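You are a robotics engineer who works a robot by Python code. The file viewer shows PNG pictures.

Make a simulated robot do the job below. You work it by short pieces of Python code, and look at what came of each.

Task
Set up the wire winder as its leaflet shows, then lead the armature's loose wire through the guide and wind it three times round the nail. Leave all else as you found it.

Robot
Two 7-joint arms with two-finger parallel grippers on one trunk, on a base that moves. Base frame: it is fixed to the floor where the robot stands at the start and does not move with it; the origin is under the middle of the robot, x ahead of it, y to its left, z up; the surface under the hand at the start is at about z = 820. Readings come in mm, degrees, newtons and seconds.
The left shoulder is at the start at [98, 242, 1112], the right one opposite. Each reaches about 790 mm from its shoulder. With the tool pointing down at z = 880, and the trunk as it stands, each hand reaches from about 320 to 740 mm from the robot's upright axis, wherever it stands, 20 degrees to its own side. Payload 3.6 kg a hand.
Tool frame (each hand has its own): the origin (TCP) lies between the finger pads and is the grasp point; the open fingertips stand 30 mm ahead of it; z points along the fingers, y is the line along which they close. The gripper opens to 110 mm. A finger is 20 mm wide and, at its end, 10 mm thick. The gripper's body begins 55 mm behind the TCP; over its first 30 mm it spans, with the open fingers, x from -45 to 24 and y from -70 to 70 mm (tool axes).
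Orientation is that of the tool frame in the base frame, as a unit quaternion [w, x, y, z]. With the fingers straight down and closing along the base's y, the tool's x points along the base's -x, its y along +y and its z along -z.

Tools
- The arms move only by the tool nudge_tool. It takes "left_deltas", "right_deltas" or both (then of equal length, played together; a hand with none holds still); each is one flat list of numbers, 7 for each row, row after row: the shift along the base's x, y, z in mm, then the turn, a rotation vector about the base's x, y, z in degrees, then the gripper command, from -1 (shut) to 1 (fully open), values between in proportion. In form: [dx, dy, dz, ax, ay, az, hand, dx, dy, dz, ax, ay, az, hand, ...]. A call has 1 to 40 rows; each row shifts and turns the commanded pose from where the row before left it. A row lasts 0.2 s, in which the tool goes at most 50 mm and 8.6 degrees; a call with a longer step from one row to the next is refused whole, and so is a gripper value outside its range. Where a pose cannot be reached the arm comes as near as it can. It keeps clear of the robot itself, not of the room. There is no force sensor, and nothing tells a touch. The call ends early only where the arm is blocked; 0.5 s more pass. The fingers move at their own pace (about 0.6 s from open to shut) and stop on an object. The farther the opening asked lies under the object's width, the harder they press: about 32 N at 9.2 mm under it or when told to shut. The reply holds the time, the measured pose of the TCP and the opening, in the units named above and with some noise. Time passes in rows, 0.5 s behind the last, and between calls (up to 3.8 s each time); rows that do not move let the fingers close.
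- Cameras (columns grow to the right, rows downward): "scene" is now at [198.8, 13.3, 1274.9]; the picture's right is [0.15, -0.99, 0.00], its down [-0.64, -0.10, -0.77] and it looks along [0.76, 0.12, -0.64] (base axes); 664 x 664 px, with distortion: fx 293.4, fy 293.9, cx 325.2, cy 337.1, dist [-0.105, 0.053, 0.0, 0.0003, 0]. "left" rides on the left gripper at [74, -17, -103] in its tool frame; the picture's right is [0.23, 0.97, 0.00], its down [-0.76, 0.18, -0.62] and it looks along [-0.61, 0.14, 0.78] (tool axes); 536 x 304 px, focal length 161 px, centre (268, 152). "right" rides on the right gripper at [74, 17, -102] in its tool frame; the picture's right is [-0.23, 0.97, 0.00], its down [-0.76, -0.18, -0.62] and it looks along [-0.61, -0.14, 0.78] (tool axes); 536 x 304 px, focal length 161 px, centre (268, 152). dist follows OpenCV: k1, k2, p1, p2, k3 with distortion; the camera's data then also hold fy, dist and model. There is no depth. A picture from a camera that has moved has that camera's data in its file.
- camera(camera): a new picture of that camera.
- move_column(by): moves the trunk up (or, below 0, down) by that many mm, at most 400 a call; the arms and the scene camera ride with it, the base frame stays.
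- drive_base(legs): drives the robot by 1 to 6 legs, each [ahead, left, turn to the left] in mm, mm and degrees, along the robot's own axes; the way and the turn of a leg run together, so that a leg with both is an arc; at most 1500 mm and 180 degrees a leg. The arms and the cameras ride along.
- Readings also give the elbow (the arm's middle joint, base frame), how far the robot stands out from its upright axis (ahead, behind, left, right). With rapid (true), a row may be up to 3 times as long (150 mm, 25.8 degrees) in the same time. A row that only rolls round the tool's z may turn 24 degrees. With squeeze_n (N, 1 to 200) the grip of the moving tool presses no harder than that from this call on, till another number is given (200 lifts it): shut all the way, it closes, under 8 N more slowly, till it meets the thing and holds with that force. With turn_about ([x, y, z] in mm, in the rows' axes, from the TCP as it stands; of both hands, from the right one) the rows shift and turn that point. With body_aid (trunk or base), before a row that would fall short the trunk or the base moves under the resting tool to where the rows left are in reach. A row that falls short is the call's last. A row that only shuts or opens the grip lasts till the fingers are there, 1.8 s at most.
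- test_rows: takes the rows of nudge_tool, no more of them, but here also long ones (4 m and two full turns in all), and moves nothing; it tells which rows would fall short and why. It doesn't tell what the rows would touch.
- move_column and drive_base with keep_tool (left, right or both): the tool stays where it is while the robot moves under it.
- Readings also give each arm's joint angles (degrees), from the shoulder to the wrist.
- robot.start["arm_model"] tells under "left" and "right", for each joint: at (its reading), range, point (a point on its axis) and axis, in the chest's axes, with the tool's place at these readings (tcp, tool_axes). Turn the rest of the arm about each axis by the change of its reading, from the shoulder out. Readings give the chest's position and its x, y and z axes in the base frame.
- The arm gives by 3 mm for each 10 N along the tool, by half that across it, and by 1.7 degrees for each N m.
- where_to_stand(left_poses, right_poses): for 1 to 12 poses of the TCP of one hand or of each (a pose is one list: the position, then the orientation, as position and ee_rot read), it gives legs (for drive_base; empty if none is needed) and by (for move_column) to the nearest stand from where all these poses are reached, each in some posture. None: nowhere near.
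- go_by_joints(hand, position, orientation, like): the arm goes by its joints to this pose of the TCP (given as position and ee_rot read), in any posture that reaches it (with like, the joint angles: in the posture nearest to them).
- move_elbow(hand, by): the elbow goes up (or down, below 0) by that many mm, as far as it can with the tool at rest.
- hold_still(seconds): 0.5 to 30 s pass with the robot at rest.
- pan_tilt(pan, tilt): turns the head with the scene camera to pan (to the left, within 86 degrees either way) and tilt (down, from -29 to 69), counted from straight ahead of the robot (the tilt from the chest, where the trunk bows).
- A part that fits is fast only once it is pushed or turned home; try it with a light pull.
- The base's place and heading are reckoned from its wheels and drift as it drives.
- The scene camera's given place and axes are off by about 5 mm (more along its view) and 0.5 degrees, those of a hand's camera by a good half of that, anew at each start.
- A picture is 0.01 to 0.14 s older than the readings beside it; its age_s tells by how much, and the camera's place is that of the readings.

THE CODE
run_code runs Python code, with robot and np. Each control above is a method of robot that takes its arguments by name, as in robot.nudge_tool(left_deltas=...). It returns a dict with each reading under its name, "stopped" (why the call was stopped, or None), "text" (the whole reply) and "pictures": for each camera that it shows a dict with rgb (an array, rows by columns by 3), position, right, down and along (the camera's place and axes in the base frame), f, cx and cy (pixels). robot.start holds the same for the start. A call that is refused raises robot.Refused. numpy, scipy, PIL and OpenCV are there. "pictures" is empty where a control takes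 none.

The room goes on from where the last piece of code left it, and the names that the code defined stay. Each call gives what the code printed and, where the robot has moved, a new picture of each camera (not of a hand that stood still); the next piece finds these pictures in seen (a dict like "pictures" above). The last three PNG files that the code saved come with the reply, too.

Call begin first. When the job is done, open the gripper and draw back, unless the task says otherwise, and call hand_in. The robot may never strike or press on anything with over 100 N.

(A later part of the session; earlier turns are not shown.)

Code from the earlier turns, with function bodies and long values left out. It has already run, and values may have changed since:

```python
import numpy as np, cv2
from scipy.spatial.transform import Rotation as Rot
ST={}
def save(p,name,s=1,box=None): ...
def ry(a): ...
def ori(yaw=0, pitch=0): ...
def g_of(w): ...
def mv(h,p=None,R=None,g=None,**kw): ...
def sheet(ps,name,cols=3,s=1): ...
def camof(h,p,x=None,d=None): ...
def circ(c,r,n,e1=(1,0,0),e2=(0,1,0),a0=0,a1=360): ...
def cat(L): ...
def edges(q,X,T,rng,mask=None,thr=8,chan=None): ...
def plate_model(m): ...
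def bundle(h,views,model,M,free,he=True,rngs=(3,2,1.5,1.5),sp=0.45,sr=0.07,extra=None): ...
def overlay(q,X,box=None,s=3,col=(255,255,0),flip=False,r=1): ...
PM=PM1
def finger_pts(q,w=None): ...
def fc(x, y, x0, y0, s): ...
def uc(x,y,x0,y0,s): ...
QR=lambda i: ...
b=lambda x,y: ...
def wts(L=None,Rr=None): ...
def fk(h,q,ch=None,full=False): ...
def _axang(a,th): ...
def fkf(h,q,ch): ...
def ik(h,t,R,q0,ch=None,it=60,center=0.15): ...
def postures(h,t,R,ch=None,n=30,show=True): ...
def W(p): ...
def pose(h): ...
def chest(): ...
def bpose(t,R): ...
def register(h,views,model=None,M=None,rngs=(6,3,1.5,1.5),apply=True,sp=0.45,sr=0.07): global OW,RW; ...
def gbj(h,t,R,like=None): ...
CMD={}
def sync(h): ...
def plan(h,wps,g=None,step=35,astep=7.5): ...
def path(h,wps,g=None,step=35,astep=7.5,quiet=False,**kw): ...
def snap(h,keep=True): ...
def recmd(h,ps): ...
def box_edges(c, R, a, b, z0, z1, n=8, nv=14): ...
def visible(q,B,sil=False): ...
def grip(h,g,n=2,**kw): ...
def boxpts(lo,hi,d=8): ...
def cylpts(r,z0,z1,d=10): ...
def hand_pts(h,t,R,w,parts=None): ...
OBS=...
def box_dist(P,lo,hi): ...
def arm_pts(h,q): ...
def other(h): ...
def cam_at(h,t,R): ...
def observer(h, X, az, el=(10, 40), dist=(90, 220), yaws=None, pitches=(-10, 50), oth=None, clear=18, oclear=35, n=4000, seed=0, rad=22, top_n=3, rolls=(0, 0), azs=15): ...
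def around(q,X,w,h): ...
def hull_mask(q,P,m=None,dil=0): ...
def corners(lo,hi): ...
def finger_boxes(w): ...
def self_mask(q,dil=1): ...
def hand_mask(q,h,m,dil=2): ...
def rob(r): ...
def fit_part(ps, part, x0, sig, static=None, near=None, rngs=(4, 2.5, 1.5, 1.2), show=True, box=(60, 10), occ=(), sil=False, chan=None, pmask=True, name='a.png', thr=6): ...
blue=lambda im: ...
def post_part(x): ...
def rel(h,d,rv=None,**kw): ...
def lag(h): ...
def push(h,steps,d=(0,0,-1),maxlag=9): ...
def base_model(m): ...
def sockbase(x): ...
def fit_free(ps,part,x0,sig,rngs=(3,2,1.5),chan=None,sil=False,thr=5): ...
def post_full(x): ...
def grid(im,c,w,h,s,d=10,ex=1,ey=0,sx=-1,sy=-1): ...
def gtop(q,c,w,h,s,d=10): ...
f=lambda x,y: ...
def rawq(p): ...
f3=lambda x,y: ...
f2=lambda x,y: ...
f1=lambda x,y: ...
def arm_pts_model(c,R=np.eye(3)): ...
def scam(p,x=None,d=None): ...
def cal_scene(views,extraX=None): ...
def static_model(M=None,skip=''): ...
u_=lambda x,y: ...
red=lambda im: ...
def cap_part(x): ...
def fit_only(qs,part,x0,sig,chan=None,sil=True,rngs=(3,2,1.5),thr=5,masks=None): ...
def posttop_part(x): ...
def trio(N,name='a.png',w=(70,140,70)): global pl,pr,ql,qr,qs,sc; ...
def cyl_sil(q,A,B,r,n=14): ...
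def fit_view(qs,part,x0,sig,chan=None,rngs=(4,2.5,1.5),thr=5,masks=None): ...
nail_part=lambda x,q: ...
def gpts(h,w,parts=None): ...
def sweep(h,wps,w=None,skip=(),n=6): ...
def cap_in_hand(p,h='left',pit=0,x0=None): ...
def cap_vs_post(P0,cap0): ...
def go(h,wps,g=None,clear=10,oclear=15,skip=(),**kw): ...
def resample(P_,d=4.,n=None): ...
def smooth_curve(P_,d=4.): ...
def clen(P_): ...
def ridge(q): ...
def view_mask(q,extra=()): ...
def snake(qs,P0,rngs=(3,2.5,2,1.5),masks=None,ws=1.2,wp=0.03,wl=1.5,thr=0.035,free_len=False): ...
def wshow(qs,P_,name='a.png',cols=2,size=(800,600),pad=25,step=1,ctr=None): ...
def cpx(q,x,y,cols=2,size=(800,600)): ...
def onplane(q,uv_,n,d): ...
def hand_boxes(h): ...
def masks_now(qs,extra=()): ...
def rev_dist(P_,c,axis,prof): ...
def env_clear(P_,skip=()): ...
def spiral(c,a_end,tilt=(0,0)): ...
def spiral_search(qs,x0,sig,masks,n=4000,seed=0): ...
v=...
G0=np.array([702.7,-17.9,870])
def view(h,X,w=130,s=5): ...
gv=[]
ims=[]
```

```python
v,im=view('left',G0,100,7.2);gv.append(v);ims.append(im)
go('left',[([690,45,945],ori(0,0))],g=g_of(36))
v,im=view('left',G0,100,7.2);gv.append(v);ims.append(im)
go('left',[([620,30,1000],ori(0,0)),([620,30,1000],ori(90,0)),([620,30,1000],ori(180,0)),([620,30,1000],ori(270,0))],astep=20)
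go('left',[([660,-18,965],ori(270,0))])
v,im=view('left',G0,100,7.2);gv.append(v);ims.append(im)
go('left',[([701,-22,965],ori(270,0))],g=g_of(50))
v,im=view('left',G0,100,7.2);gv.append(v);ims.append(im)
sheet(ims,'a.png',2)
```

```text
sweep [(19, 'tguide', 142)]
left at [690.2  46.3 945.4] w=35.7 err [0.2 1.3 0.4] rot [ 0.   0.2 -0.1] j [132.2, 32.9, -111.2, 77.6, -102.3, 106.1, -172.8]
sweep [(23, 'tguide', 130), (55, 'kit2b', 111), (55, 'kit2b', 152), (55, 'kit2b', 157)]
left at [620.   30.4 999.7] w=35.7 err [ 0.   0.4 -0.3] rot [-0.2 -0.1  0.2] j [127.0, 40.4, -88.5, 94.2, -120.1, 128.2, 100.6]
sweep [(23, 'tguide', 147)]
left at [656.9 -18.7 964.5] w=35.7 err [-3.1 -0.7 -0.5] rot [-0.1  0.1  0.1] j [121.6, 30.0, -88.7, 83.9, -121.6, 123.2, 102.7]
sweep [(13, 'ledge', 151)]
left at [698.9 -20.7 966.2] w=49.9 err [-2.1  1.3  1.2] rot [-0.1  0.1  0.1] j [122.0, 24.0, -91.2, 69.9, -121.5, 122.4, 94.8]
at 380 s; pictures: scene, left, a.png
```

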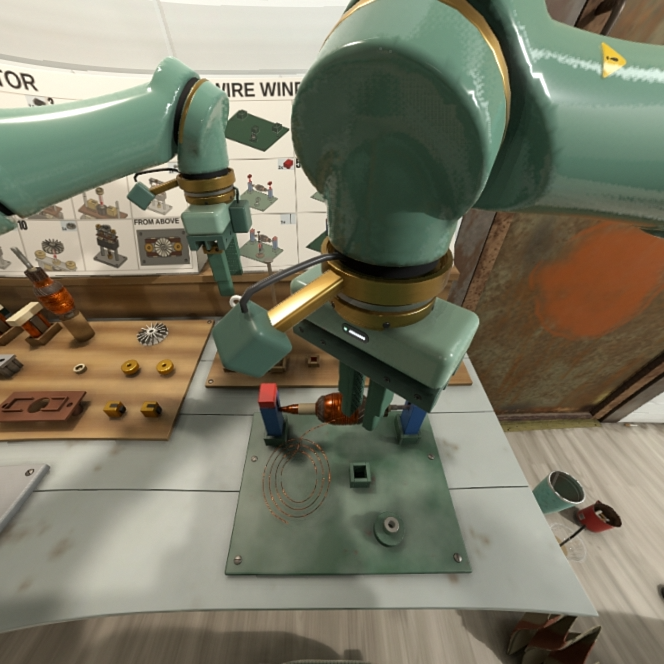

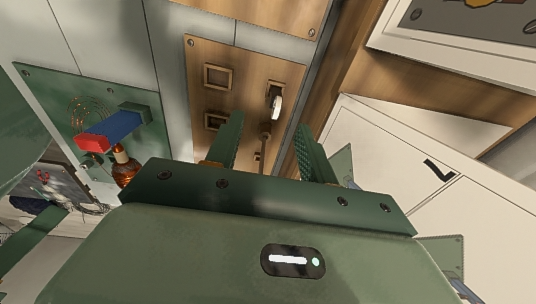

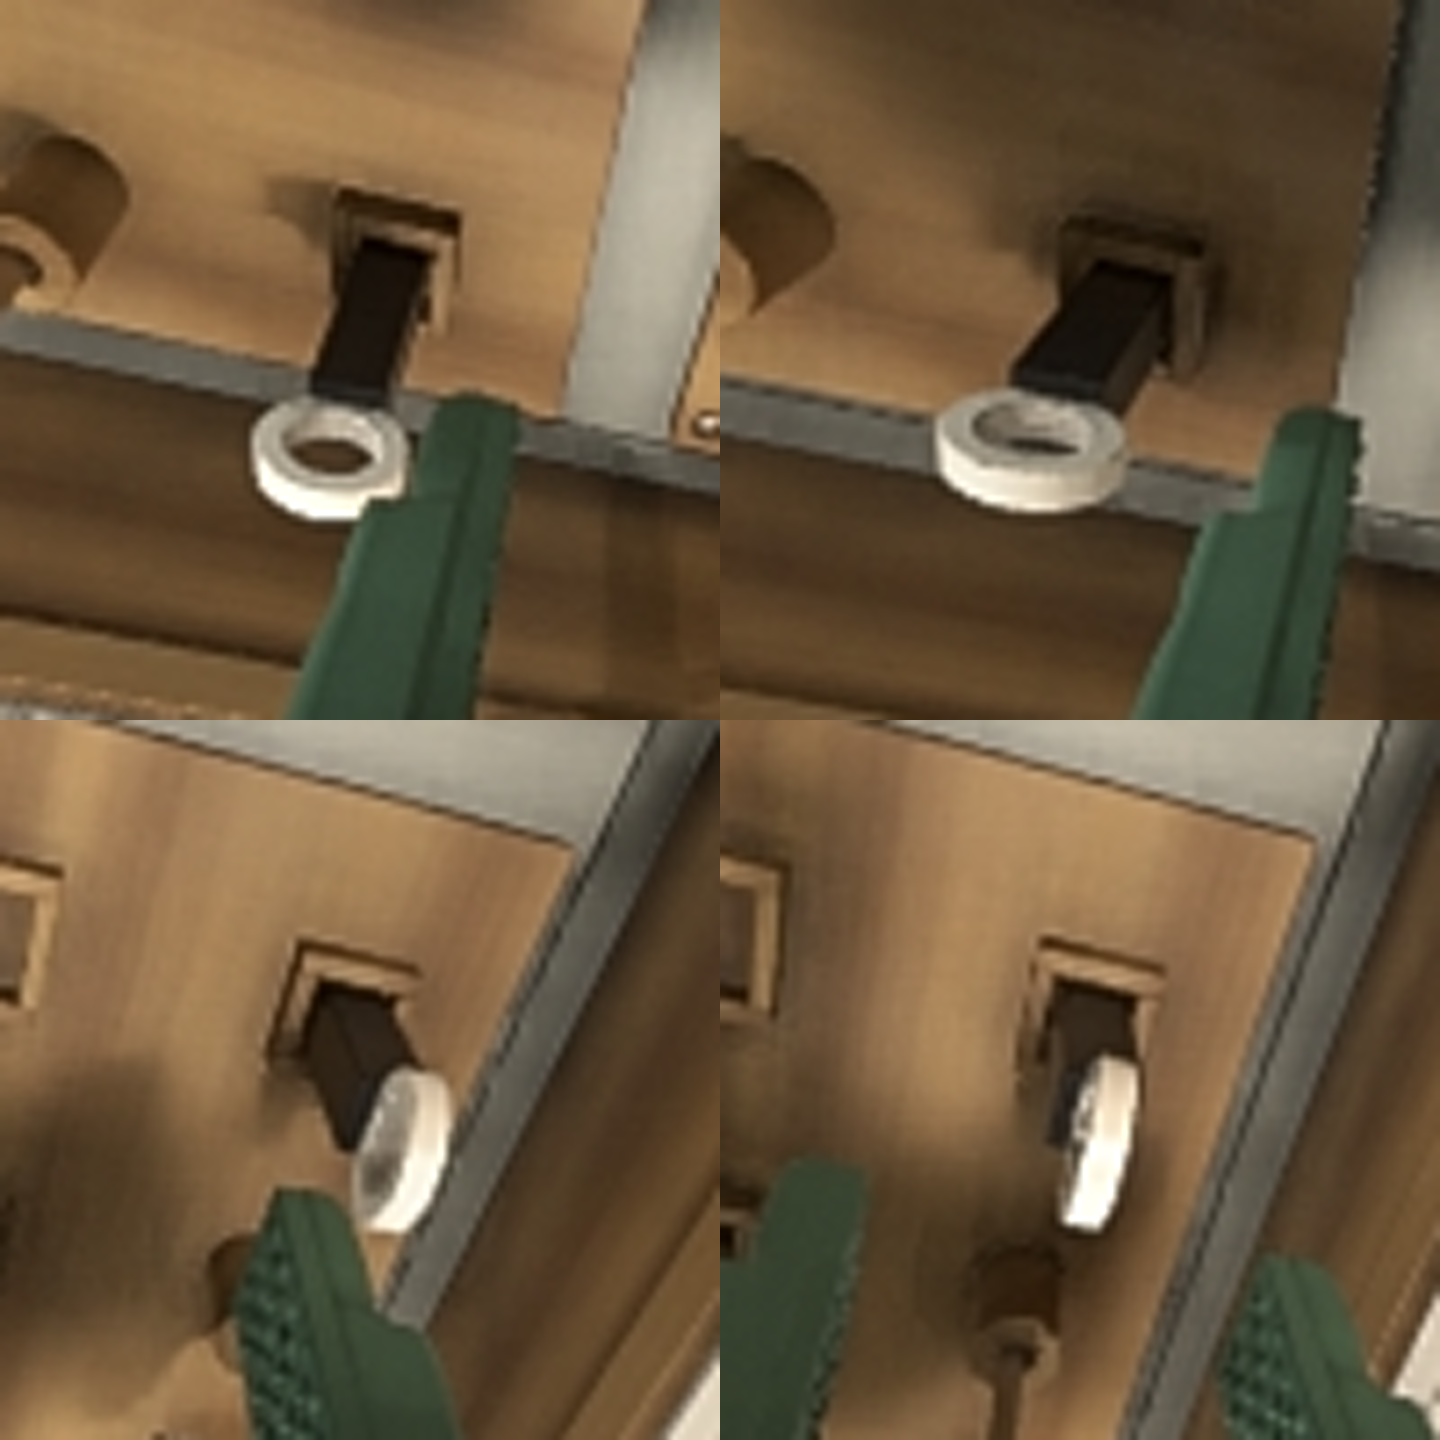

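```python
def tube_edges(c,R,ro,ri,t0,t1,ax=0,n=24,a0=0,a1=360):
    # annulus with axis R[:,ax], faces at t0<t1
    a=R[:,ax];e1=R[:,(ax+1)%3];e2=R[:,(ax+2)%3];out=[]
    for t,sg in((t0,-1),(t1,1)):
        for r,s2 in((ro,1),(ri,-1)):
            if r is None: continue
            X,T=circ(c+a*t,r,n,e1,e2,a0,a1);rad=(X-c-a*t)/r*s2
            nf=np.tile(a*sg,(n,1))
            out.append((X,T,nf,rad if s2>0 else nf,np.full((n,1),3 if s2>0 else 4)))
    return [np.vstack([o[j] for o in out]) for j in range(5)]
def joinB(L): return [np.vstack([l[j] for l in L]) for j in range(5)]
def guide_full(x,zlo=16):
    R=Rot.from_rotvec(x[3:6],degrees=True).as_matrix();c=np.array(x[:3],float)
    B=box_edges(c,R,x[6],x[6],zlo,x[7],5,12);k=(B[4][:,0]==0)|((B[4][:,0]==2)&(zlo==0))
    B=[b[k] for b in B]
    T=tube_edges(c+R[:,2]*x[8],R,x[9],x[10],-x[11],x[11],0,24,-50,230)
    return joinB([B,T])
qs_=[camof(h,p) for h,p in gv]
def showB(qs,B,ctr,w=100,name='a.png',sil=False,cols=2,S=720):
    ims=[]
    for q in qs:
        ims.append(cv2.resize(overlay(q,B[0][visible(q,B,sil)],around(q,ctr,w,w),S/w,col=(255,0,255)),(S,S)))
    sheet(ims,name,min(cols,len(ims)))
xg=fit_only(qs_,guide_full,[702.7,-17.9,828,0,0,0,7,55,68,13,7,3],[3,3,.01,3,3,3,1,3,3,2,2,1],sil=False,rngs=(3,2,1.5,1.2,1.2))
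showB(qs_,guide_full(xg),G0)
```

```text
fit [705.87 -18.97 828.    -0.12  -1.05   0.6    6.67  54.9   66.59  12.81   8.24   2.82] sd [0.3  0.26 0.01 0.27 0.27 0.41 0.06 3.   0.25 0.11 0.13 0.07] [65, 95, 79, 88]
at 380 s; pictures: a.png
```

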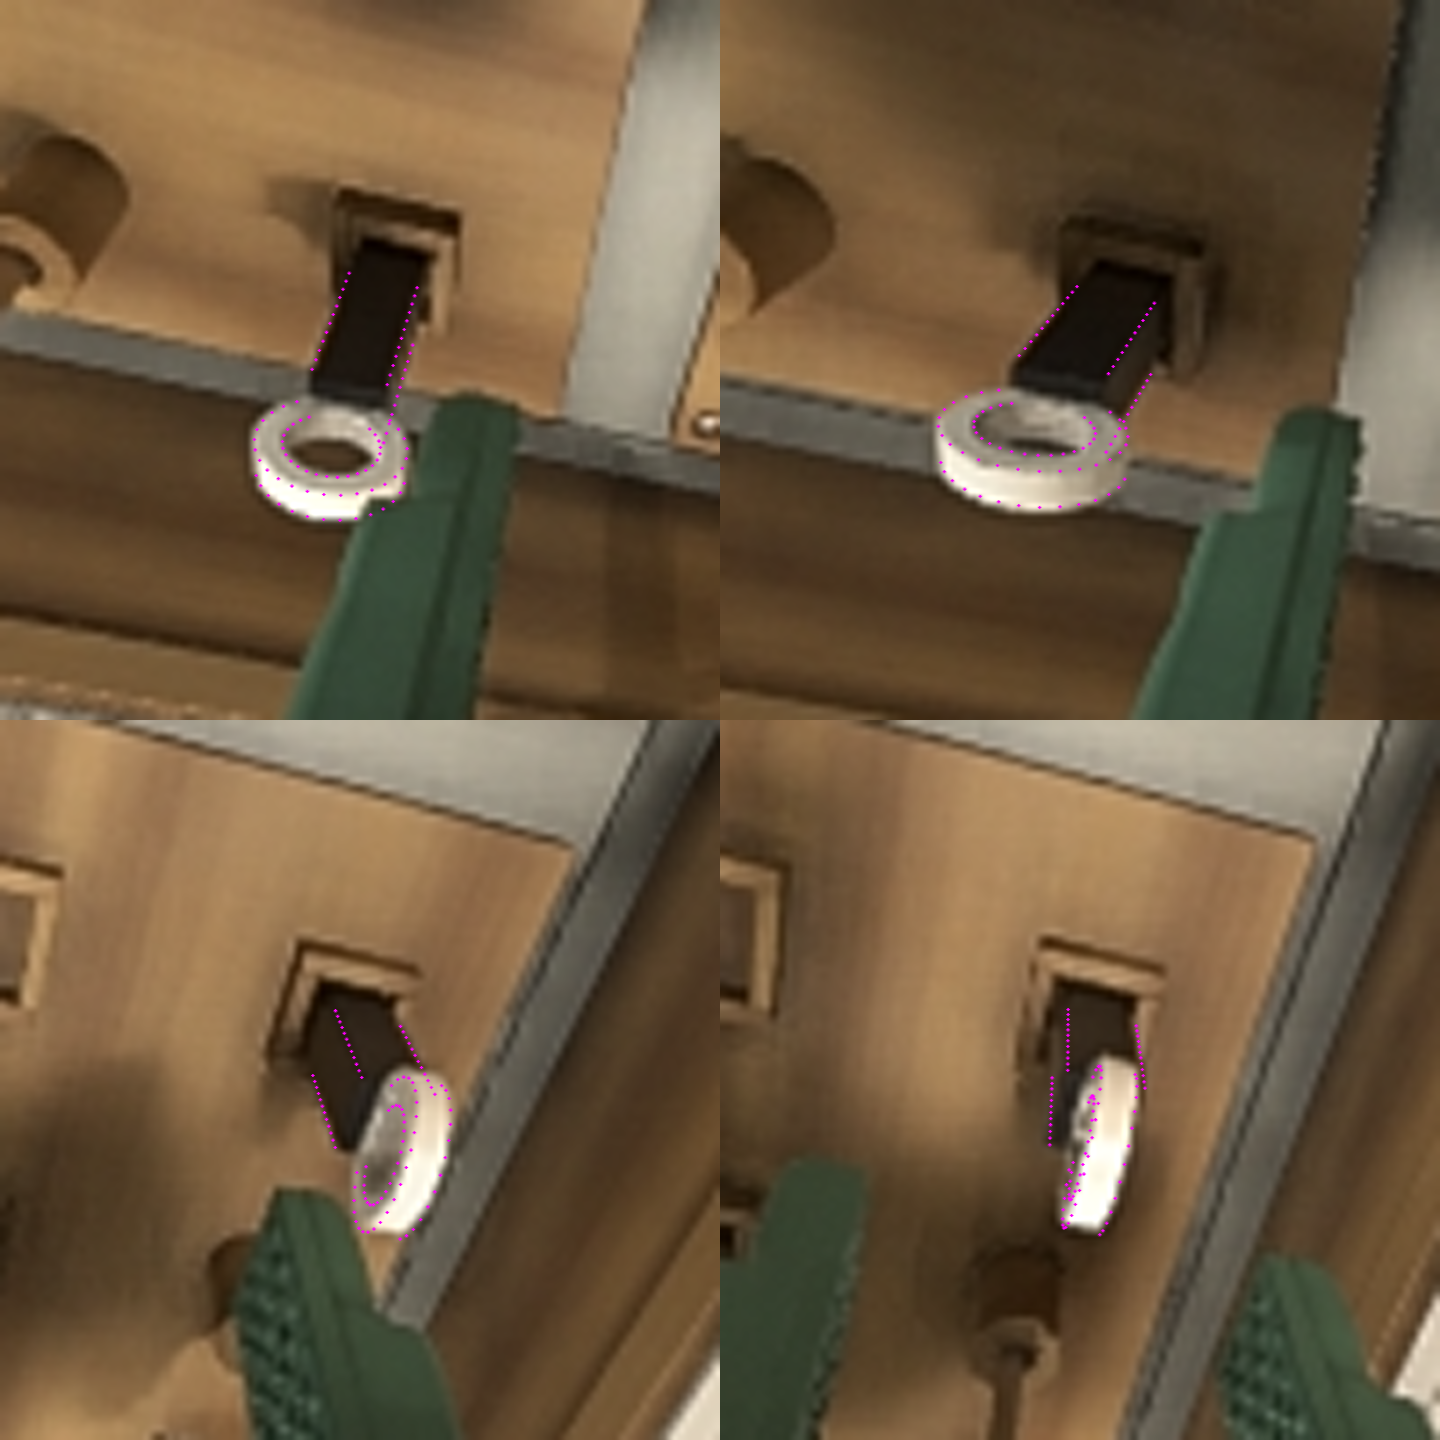

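```python
Rg=ry(-3)@ori(270.5,0)
mv('left',[700,-19,950],Rg,g=g_of(32))
go('left',[([702,-19,925],Rg)],clear=4)
go('left',[([702.5,-19,899],Rg)],clear=4,skip=('tguide',))
p=snap('left');q=camof('left',p);save(p,'l.png',s=3)
print(q['position'],lag('left'))
showB([q],guide_full(xg),G0+[0,0,10],120)
```

```text
left at [699.6 -17.9 950.9] w=31.7 err [-0.4  1.1  0.9] rot [-0.  -0.2  0. ] j [119.7, 26.7, -89.5, 75.4, -123.5, 118.3, 100.1]
sweep [(4, 'tguide', 169)]
left at [701.3 -17.3 923.2] w=31.7 err [-0.7  1.7 -1.8] rot [-0.2 -0.1  0. ] j [116.5, 27.1, -89.3, 76.3, -124.3, 115.5, 102.0]
sweep [(7, 'tnailh', 173)]
left at [701.5 -18.7 898.5] w=31.7 err [-1.   0.3 -0.5] rot [-0.2 -0.1  0. ] j [113.6, 27.3, -89.2, 77.1, -125.2, 112.9, 103.8]
[ 675.06   55.27 1002.42] [-1.26  0.04  0.29]
at 382 s; pictures: scene, left, l.png, a.png
```

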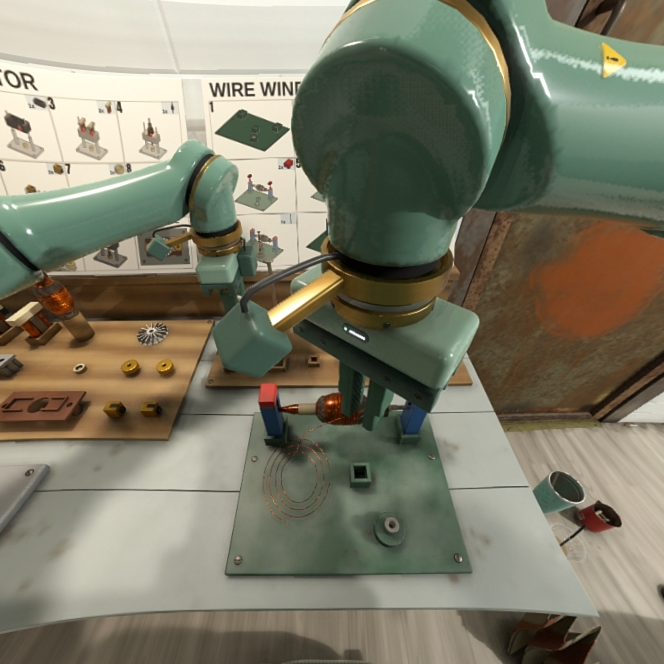

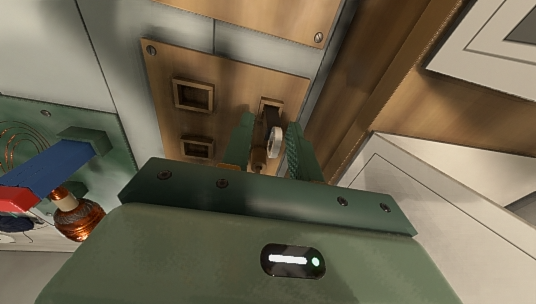

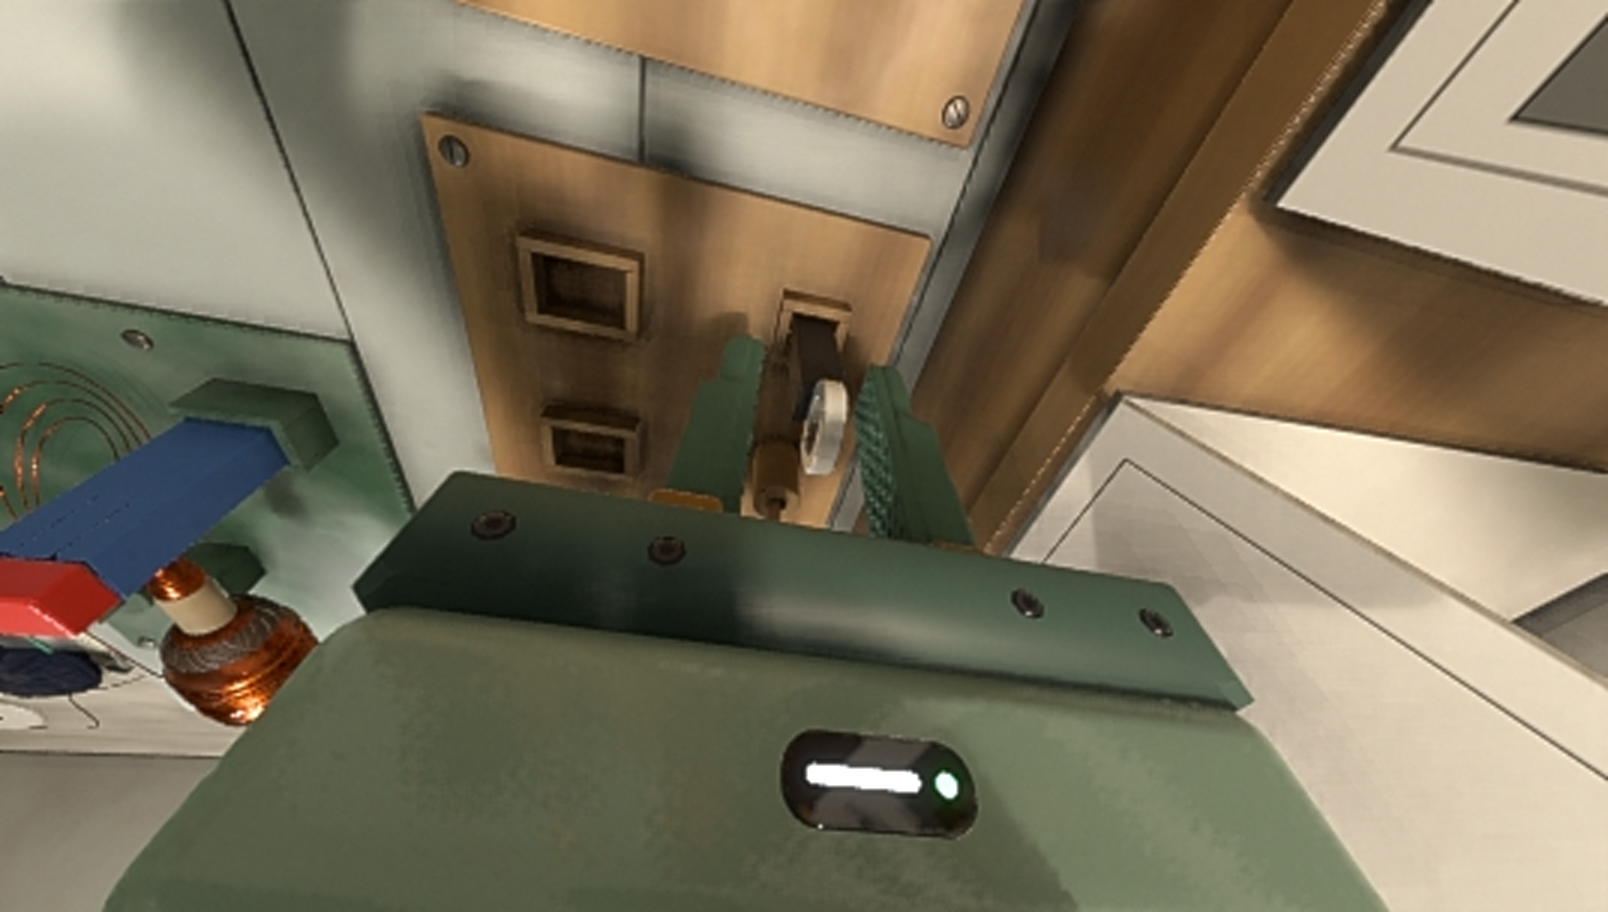

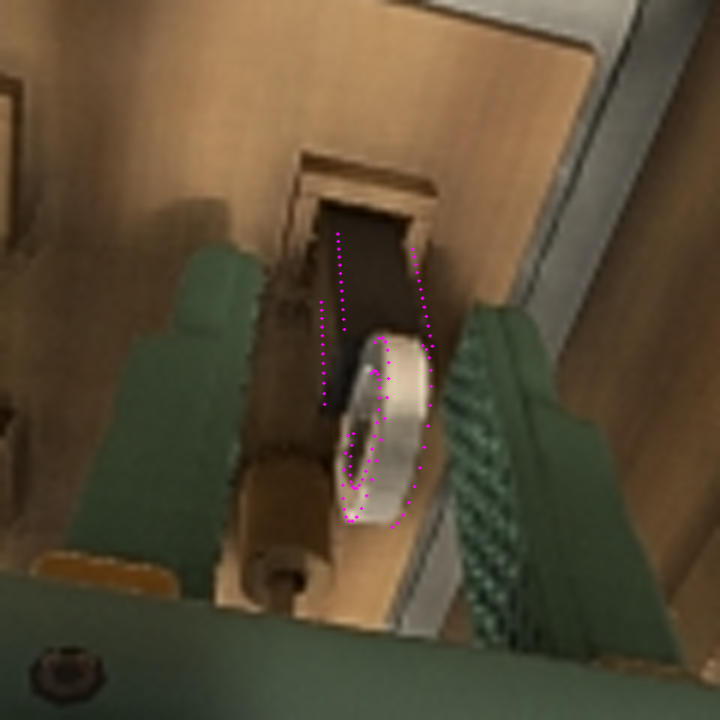

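```python
grip('left',g_of(15),1);grip('left',-1,1)
mv('left',[701.5,-19,919],step=8)
mv('left',[690,-15,950],step=15)
OBS.pop('tguide')
p=snap('left');q=camof('left',p)
t,R=pose('left')
showB([q],guide_full(np.r_[t+R[:,2]*71,0,-3,0.5,xg[6:]],0),t+R[:,2]*20,120)
```

```text
left width 14.9
left width 13.1
left at [701.1 -17.8 919. ] w=13.1 err [-0.4  1.2 -0. ] rot [-0.2 -0.   0. ] j [115.9, 27.1, -89.3, 76.4, -124.4, 114.9, 102.3]
left at [688.4 -15.  950.4] w=13.1 err [-1.6  0.   0.4] rot [-0.2 -0.   0. ] j [119.7, 28.5, -89.2, 78.9, -123.4, 118.5, 101.8]
at 385 s; pictures: scene, left, a.png
```

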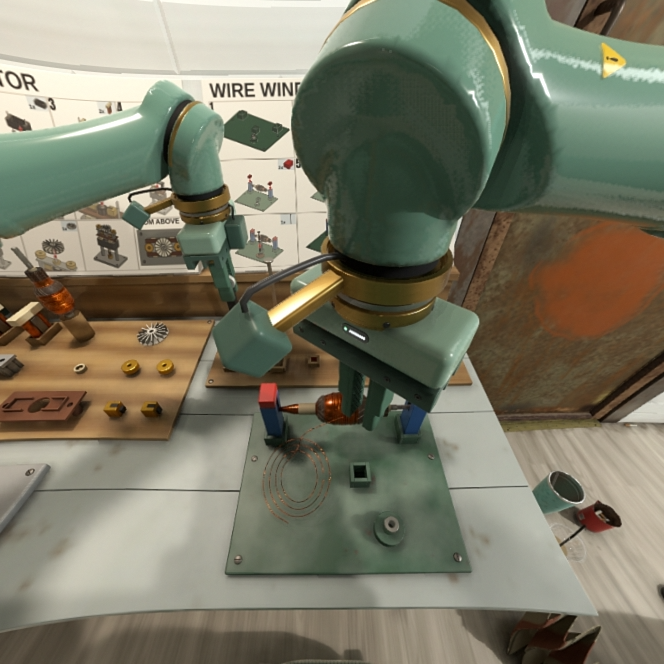

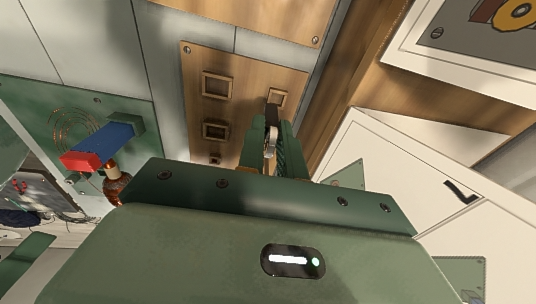

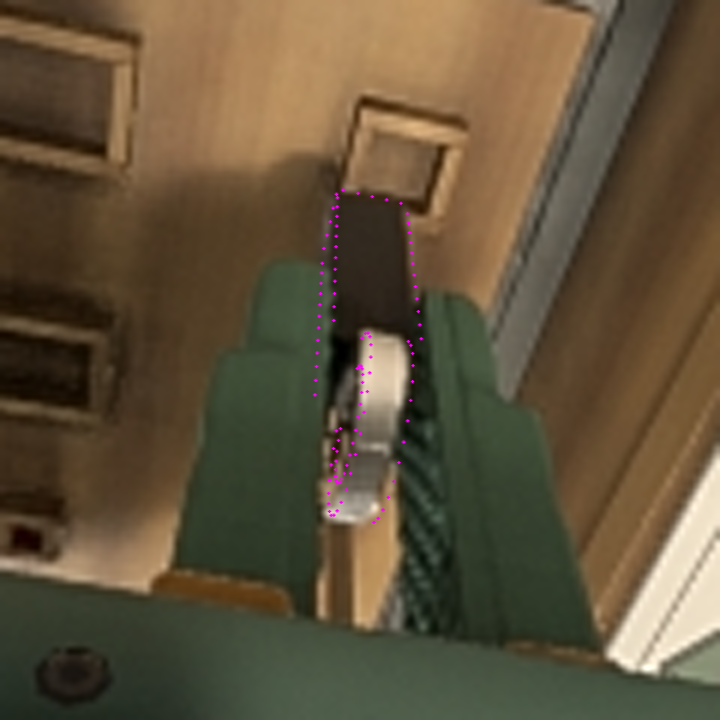

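```python
SG=np.array([PM['Gu'],PM['Gv'],PM['gz']])
Rg=ori(270.39,0)
o=observer('right',SG+[0,0,10],60,el=(25,50),dist=(120,220),yaws=(-60,20),pitches=(-25,30),oth=[(SG+[0,0,80],Rg),(SG+[0,0,52],Rg)],azs=30,n=6000,rad=28,oclear=25)
```

```text
1.93 [ 470. -379.  894.] [ 1. -0.  0.] [493.  42.] env 24 postR oth 54 [ 125.   55.  -98.  135. -112.  106. -136.]
1.75 [ 421. -357.  878.] [-14. -19.   0.] [463.  79.] env 20 table oth 37 [ 113.   53.  -90.  133. -102.  109. -122.]
1.7 [ 466. -376.  890.] [7. 2. 0.] [479.  76.] env 28 postR oth 50 [ 126.   55.  -99.  137. -113.  103. -139.]
at 385 s; pictures: none, as the robot has not moved
```

```python
go('right',[([460,-375,985],ori(-10,0)),([466,-376,892],ori(3,0))])
go('left',[([620,-20,1020],Rg),([441.5,-150,1020],Rg),([441.5,-207.4,1000],Rg),([441.5,-207.4,925.5],Rg)],clear=8)
def guide_part(x):
    return guide_full(np.r_[x[:6],x[6],xg[7],x[7],xg[9:]],0)
def stem_part(x):
    R=Rot.from_rotvec(x[3:6],degrees=True).as_matrix();B=box_edges(x[:3],R,x[6],x[6],0,39,6,14);k=B[4][:,0]!=1
    return [b[k] for b in B]
t,R=CMD['left'];ps=[('left',snap('left')),('right',snap('right'))]
xs,Dv=fit_part(ps,stem_part,np.r_[t+R[:,2]*71,0,0,0.39,6.9],[3,3,3,2,2,1,.5],static=static_model(skip='LR'),near=SG,box=(70,10))
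```

```text
sweep [(37, 'postR', 175), (35, 'table', 295)]
right at [ 465.2 -377.   891.2] w=12.2 err [-0.8 -1.  -0.8] rot [0.  0.  0.1] j [118.4, 55.4, -91.0, 136.1, -116.4, 111.0, -138.8]
sweep [(44, 'tnailh', 275), (68, 'postL', 128), (72, 'arm', 71), (23, 'arm', 59)]
left at [ 439.8 -206.3  925.2] w=13.0 err [-1.7  1.1 -0.3] rot [-0.1  0.2  0.1] j [112.6, 5.9, -78.6, 113.8, -123.0, 122.4, 157.8]
fit [ 440.28 -207.47  857.17    0.42   -0.76    0.07    6.86] sd [0.1  0.22 0.21 0.81 0.3  0.49 0.04] n [(139, 33), (137, 34)]
Dv [[ 1.81 -0.89  0.97 -0.06 -0.04 -0.03]
 [ 0.76 -0.14  0.03 -0.02 -0.07 -0.02]]
at 391 s; pictures: scene, right, left, a.png
```

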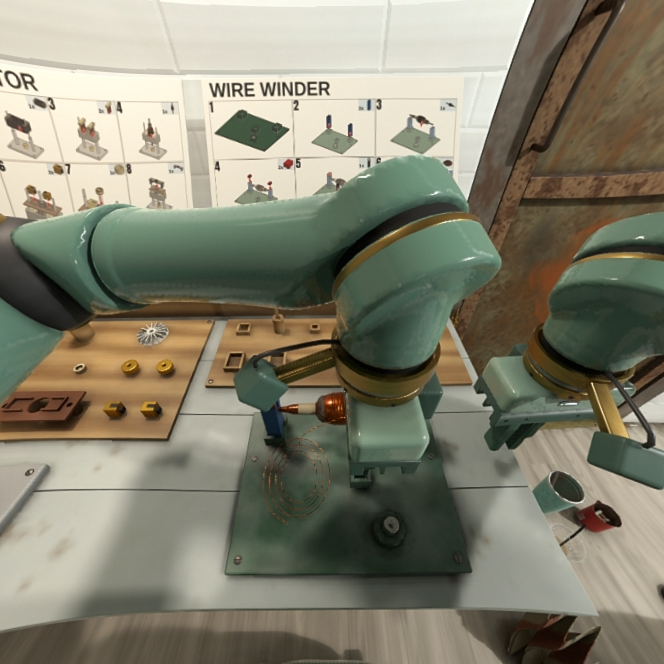

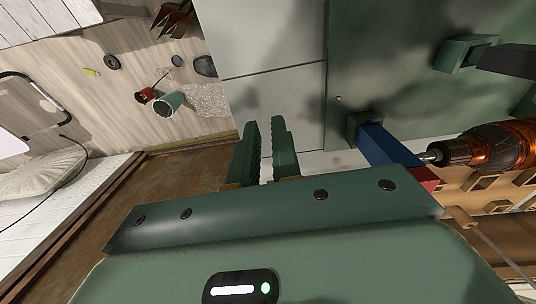

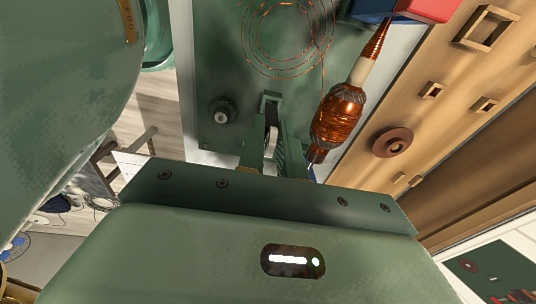

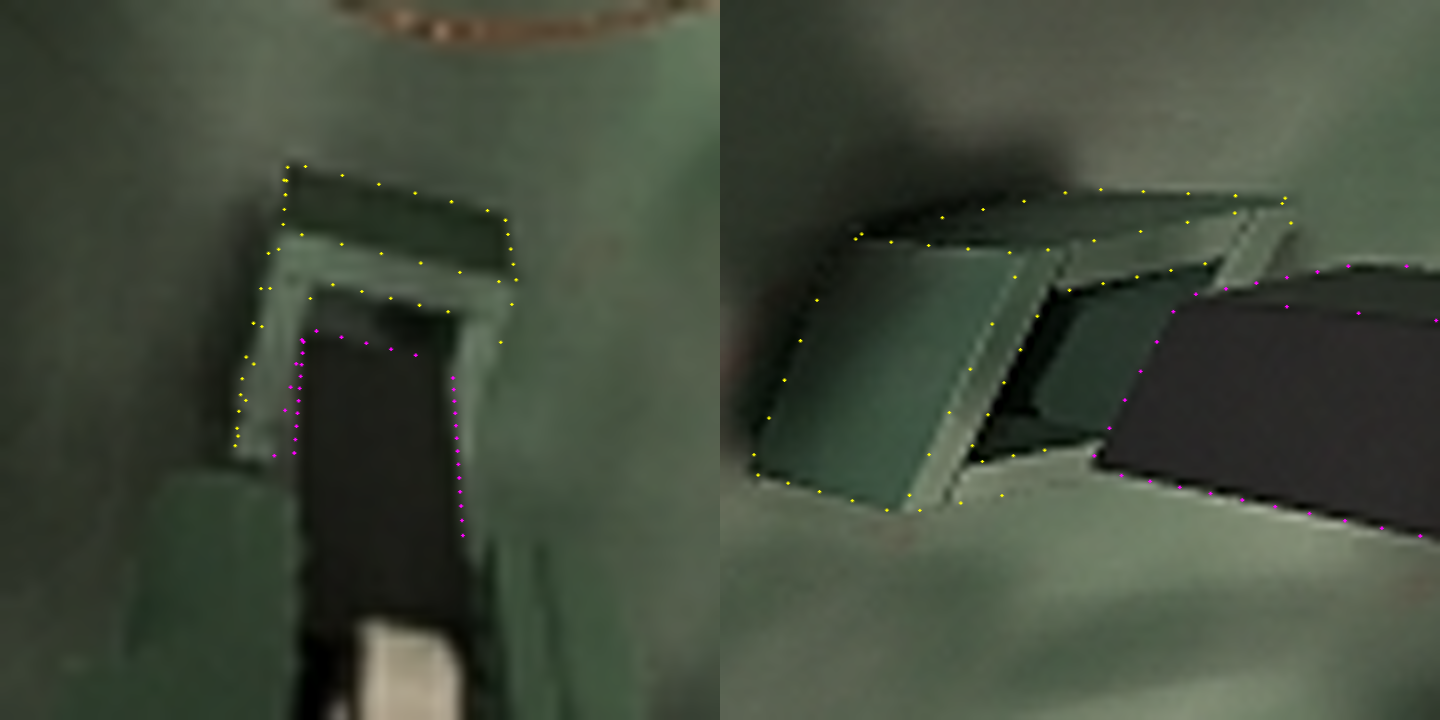

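```python
def corr(h,cur,curR,tgt,tgtR,**kw):
    t,R=CMD[h];dR=Rot.from_rotvec(tgtR,degrees=True).as_matrix()@Rot.from_rotvec(curR,degrees=True).as_matrix().T
    return mv(h,np.array(tgt)+dR@(t-np.array(cur)),dR@R,**kw)
corr('left',xs[:3],[0.2,-0.6,0.2],SG+[0,0,3],[0,0,0.39],step=5)
ps=[('left',snap('left')),('right',snap('right'))]
xs,Dv=fit_part(ps,stem_part,np.r_[SG+[0,0,3],0,0,0.39,6.9],[3,3,3,2,2,1,.2],static=static_model(skip='LR'),near=SG,box=(70,10),rngs=(3,2,1.5,1.2))
```

```text
left at [ 442.1 -206.1  917.7] w=13.0 err [-1.4  1.   0.2] rot [ 0.   0.1 -0.1] j [111.6, 6.2, -79.4, 113.6, -123.5, 121.6, 157.5]
fit [ 441.67 -206.52  848.22   -0.35    0.54   -0.92    6.93] sd [0.11 0.19 0.21 0.75 0.27 0.43 0.04] n [(117, 34), (124, 40)]
Dv [[ 1.64 -0.44  0.72 -0.04 -0.02  0.03]
 [ 0.63 -0.17  0.13 -0.01 -0.08  0.01]]
at 392 s; pictures: scene, left, a.png
```

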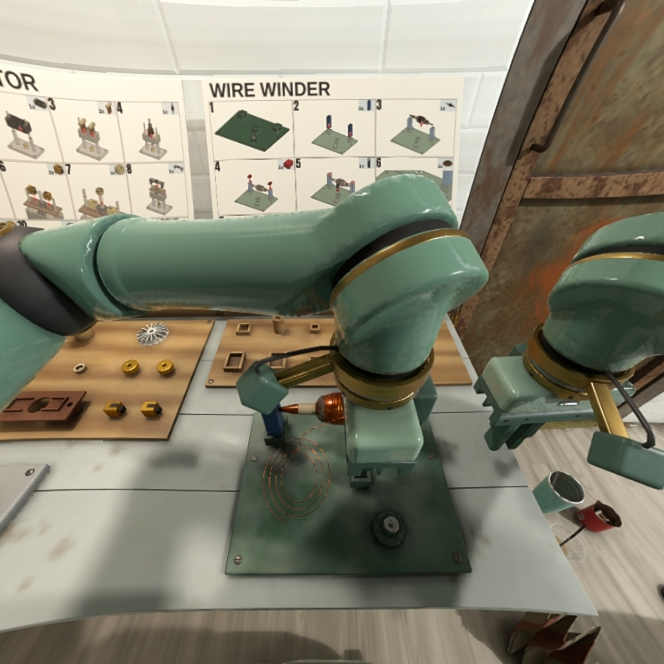

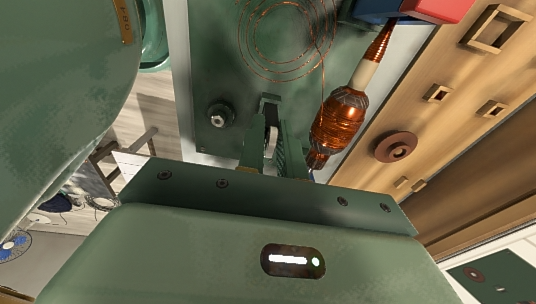

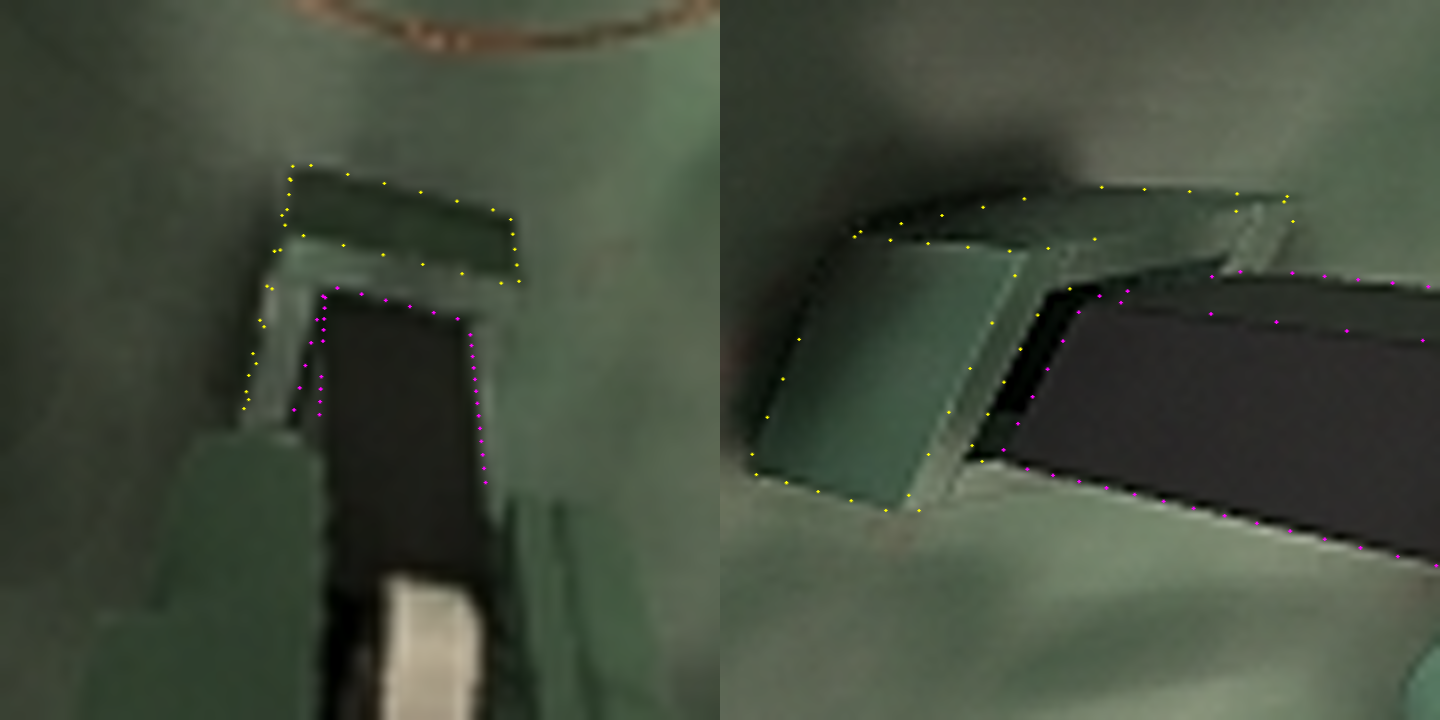

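```python
corr('left',xs[:3],[-0.1,0.25,-0.3],[SG[0],SG[1]+0.1,xs[2]-0.5],[0,0,0.39],step=5)
push('left',[1.5,2,2,3],maxlag=3)
ps=[('left',snap('left')),('right',snap('right'))]
sheet([cv2.resize(overlay(camof(*a),None,around(camof(*a),SG+[0,0,5],k,k),720/k),(720,720)) for a,k in zip(ps,(70,130))],'a.png',2)
```

```text
left at [ 441.7 -207.3  915.4] w=13.0 err [-1.3  0.7 -1.7] rot [-0.  -0.2  0.1] j [111.5, 6.1, -79.5, 113.9, -124.0, 121.7, 158.8]
cmd [ 442.9 -208.   915.6] lag [-1.8  1.   0.3] fkz [ 440.9 -207.4  916.1] w 13.0
cmd [ 442.9 -208.   913.6] lag [-2.   0.4  0.1] fkz [ 440.2 -207.9  914.6] w 13.0
cmd [ 442.9 -208.   911.6] lag [-1.9  0.5  0.4] fkz [ 440.3 -207.7  912.1] w 13.0
cmd [ 442.9 -208.   908.6] lag [-2.3  0.9 -0.5] fkz [ 440.3 -207.6  908.8] w 13.0
at 395 s; pictures: scene, left, a.png
```

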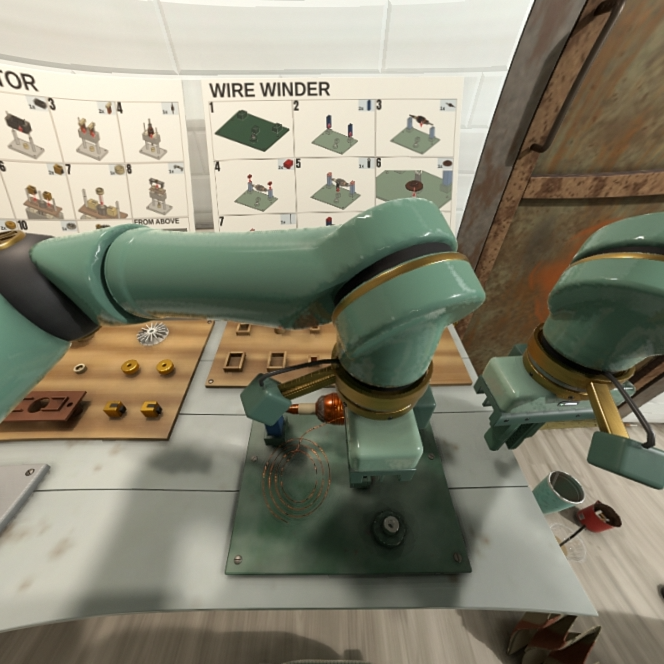

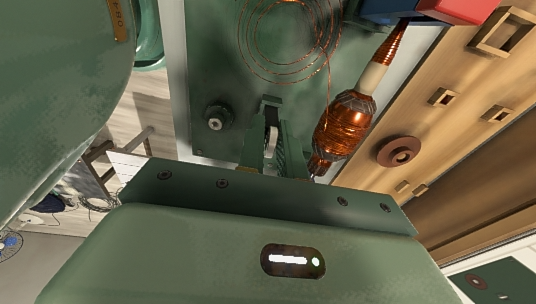

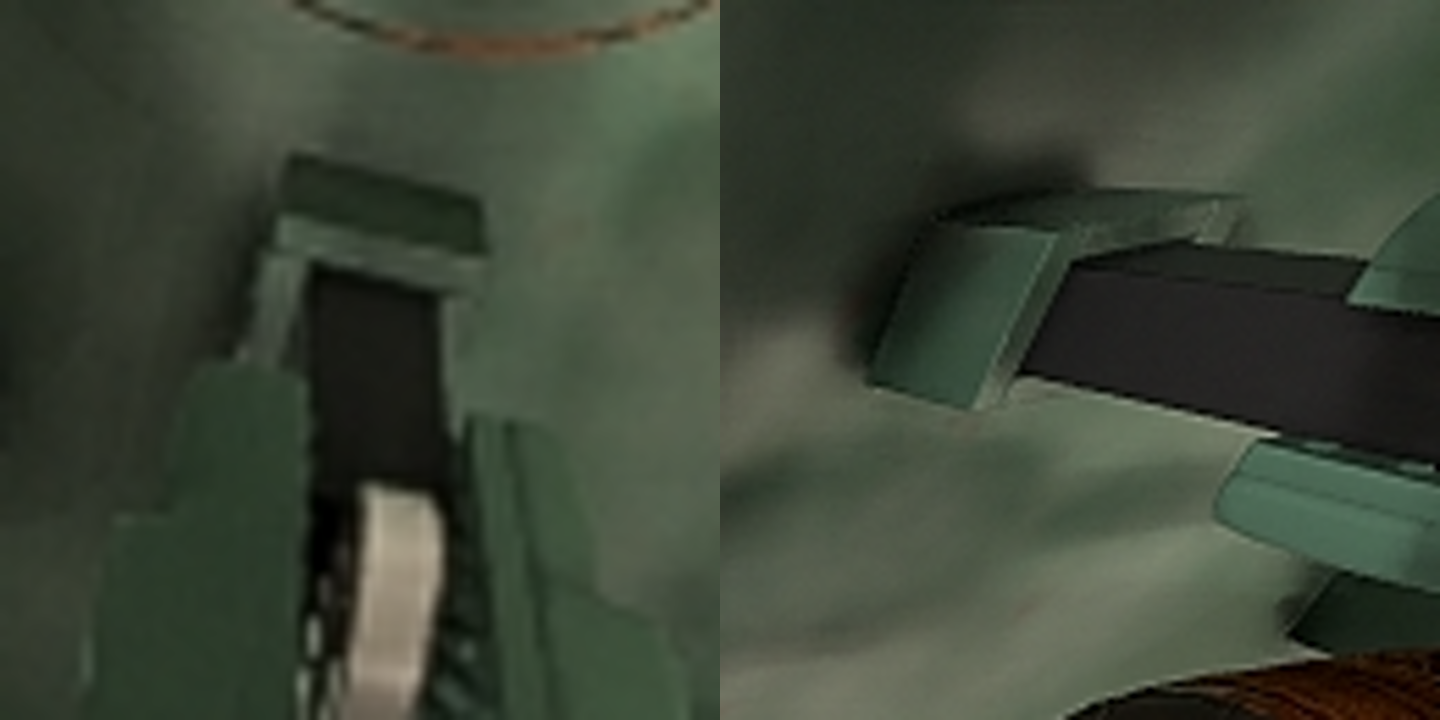

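```python
rel('left',[-0.5,0,0],quiet=True)
push('left',[4,3,2,2,2,2,2,2],maxlag=6)
print('pull')
z=CMD['left'][0][2];za=fk('left',ST['left_joint angles'])[0][2]
rel('left',[0,0,za-z],quiet=True);print(lag('left'),CMD['left'][0])
push('left',[1.5,1.5],d=(0,0,1),maxlag=3)
```

```text
cmd [ 442.4 -208.   904.6] lag [-1.1  0.8  0.2] fkz [ 441.  -207.7  905.1] w 13.0
cmd [ 442.4 -208.   901.6] lag [-0.4  1.4  0.2] fkz [ 441.  -207.7  902.2] w 13.0
cmd [ 442.4 -208.   899.6] lag [-1.4  1.3  0.4] fkz [ 440.4 -207.4  900.2] w 13.0
cmd [ 442.4 -208.   897.6] lag [-1.9  1.3  0.1] fkz [ 440.3 -207.5  898.3] w 13.0
cmd [ 442.4 -208.   895.6] lag [-1.   0.7  1.4] fkz [ 440.3 -207.7  897.4] w 13.0
cmd [ 442.4 -208.   893.6] lag [-0.9  0.6  3.2] fkz [ 440.4 -207.5  897.1] w 13.0
cmd [ 442.4 -208.   891.6] lag [-1.   0.8  5.3] fkz [ 440.2 -207.4  897.2] w 13.0
cmd [ 442.4 -208.   889.6] lag [-0.4  1.2  7. ] fkz [ 441.6 -206.6  896.6] w 13.0
pull
[-0.29  1.68  0.15] [ 442.43 -208.03  896.63]
cmd [ 442.4 -208.   898.1] lag [-1.6  2.1  0.6] fkz [ 440.8 -206.2  898.7] w 13.0
cmd [ 442.4 -208.   899.6] lag [-1.9  1.9 -0.3] fkz [ 440.7 -206.1  899.7] w 13.0
at 403 s; pictures: scene, left
```

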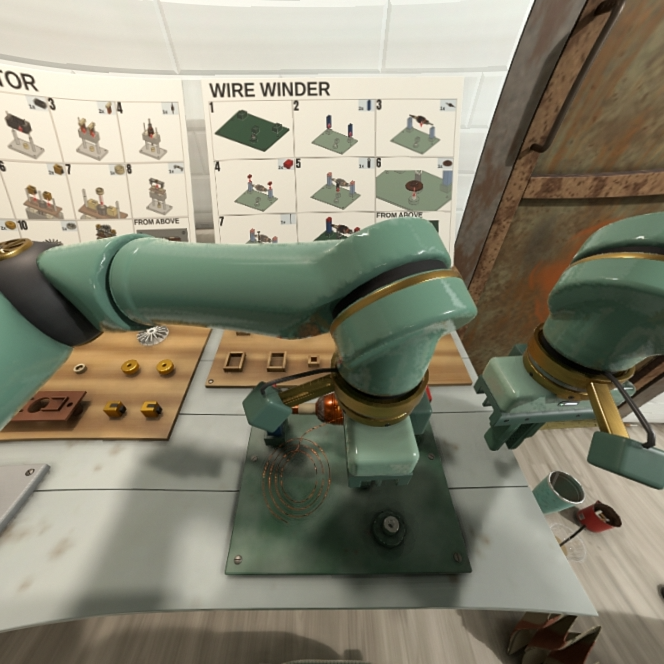

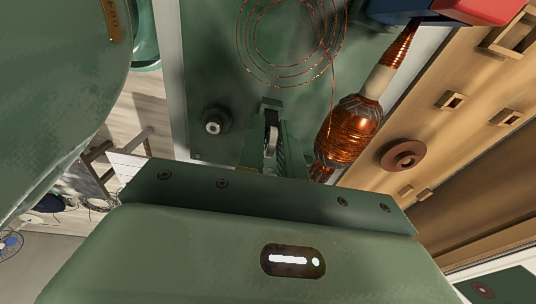

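```python
rel('left',[0,0.8,0],quiet=True)
push('left',[3,2,1.5],maxlag=4)
rel('left',[0,0,2],quiet=True)
grip('left',g_of(26),1)
mv('left',[441.5,-207.4,955],Rg,step=12)
ps=[('left',snap('left')),('right',snap('right'))]
go('left',[([441.5,-160,965],ori(255,0))])
ps.append(('left',snap('left')))
def guide_inst(x): return guide_full(np.r_[x[0],x[1],x[2]-66.6,x[3:6],6.9,xg[7],66.6,xg[9:]],22)
xgi,Dv=fit_free(ps,guide_inst,[441.5,-207.4,893,0,0,0.39],[1,1,3,1,1,2])
showB([camof(h,p,None,d) for (h,p),d in zip(ps,Dv)],guide_inst(xgi),SG+[0,0,35],110,cols=3,S=560)
```

```text
cmd [ 442.4 -207.2  896.6] lag [-0.8  1.   1. ] fkz [ 441.  -205.9  897.8] w 13.0
cmd [ 442.4 -207.2  894.6] lag [-1.8  0.9  1.5] fkz [ 440.3 -205.8  896.6] w 13.0
cmd [ 442.4 -207.2  893.1] lag [-1.7  1.   2.9] fkz [ 440.8 -205.6  896.5] w 13.0
left width 26.0
left at [ 441.6 -207.   955.5] w=26.0 err [0.1 0.4 0.5] rot [-0.4  0.3  0. ] j [116.0, 5.9, -76.1, 112.1, -120.1, 124.3, 155.8]
sweep [(32, 'arm', 67)]
left at [ 440.8 -160.2  964.6] w=26.0 err [-0.7 -0.2 -0.4] rot [-0.2 -0.2 -0.1] j [118.4, 14.7, -75.7, 119.1, -115.8, 123.4, 139.6]
fit [ 441.2  -207.97  892.3    -0.78    0.1     1.94] sd [0.15 0.46 0.23 0.43 0.15 0.3 ] [96, 41, 86]
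at 408 s; pictures: scene, left, a.png
```

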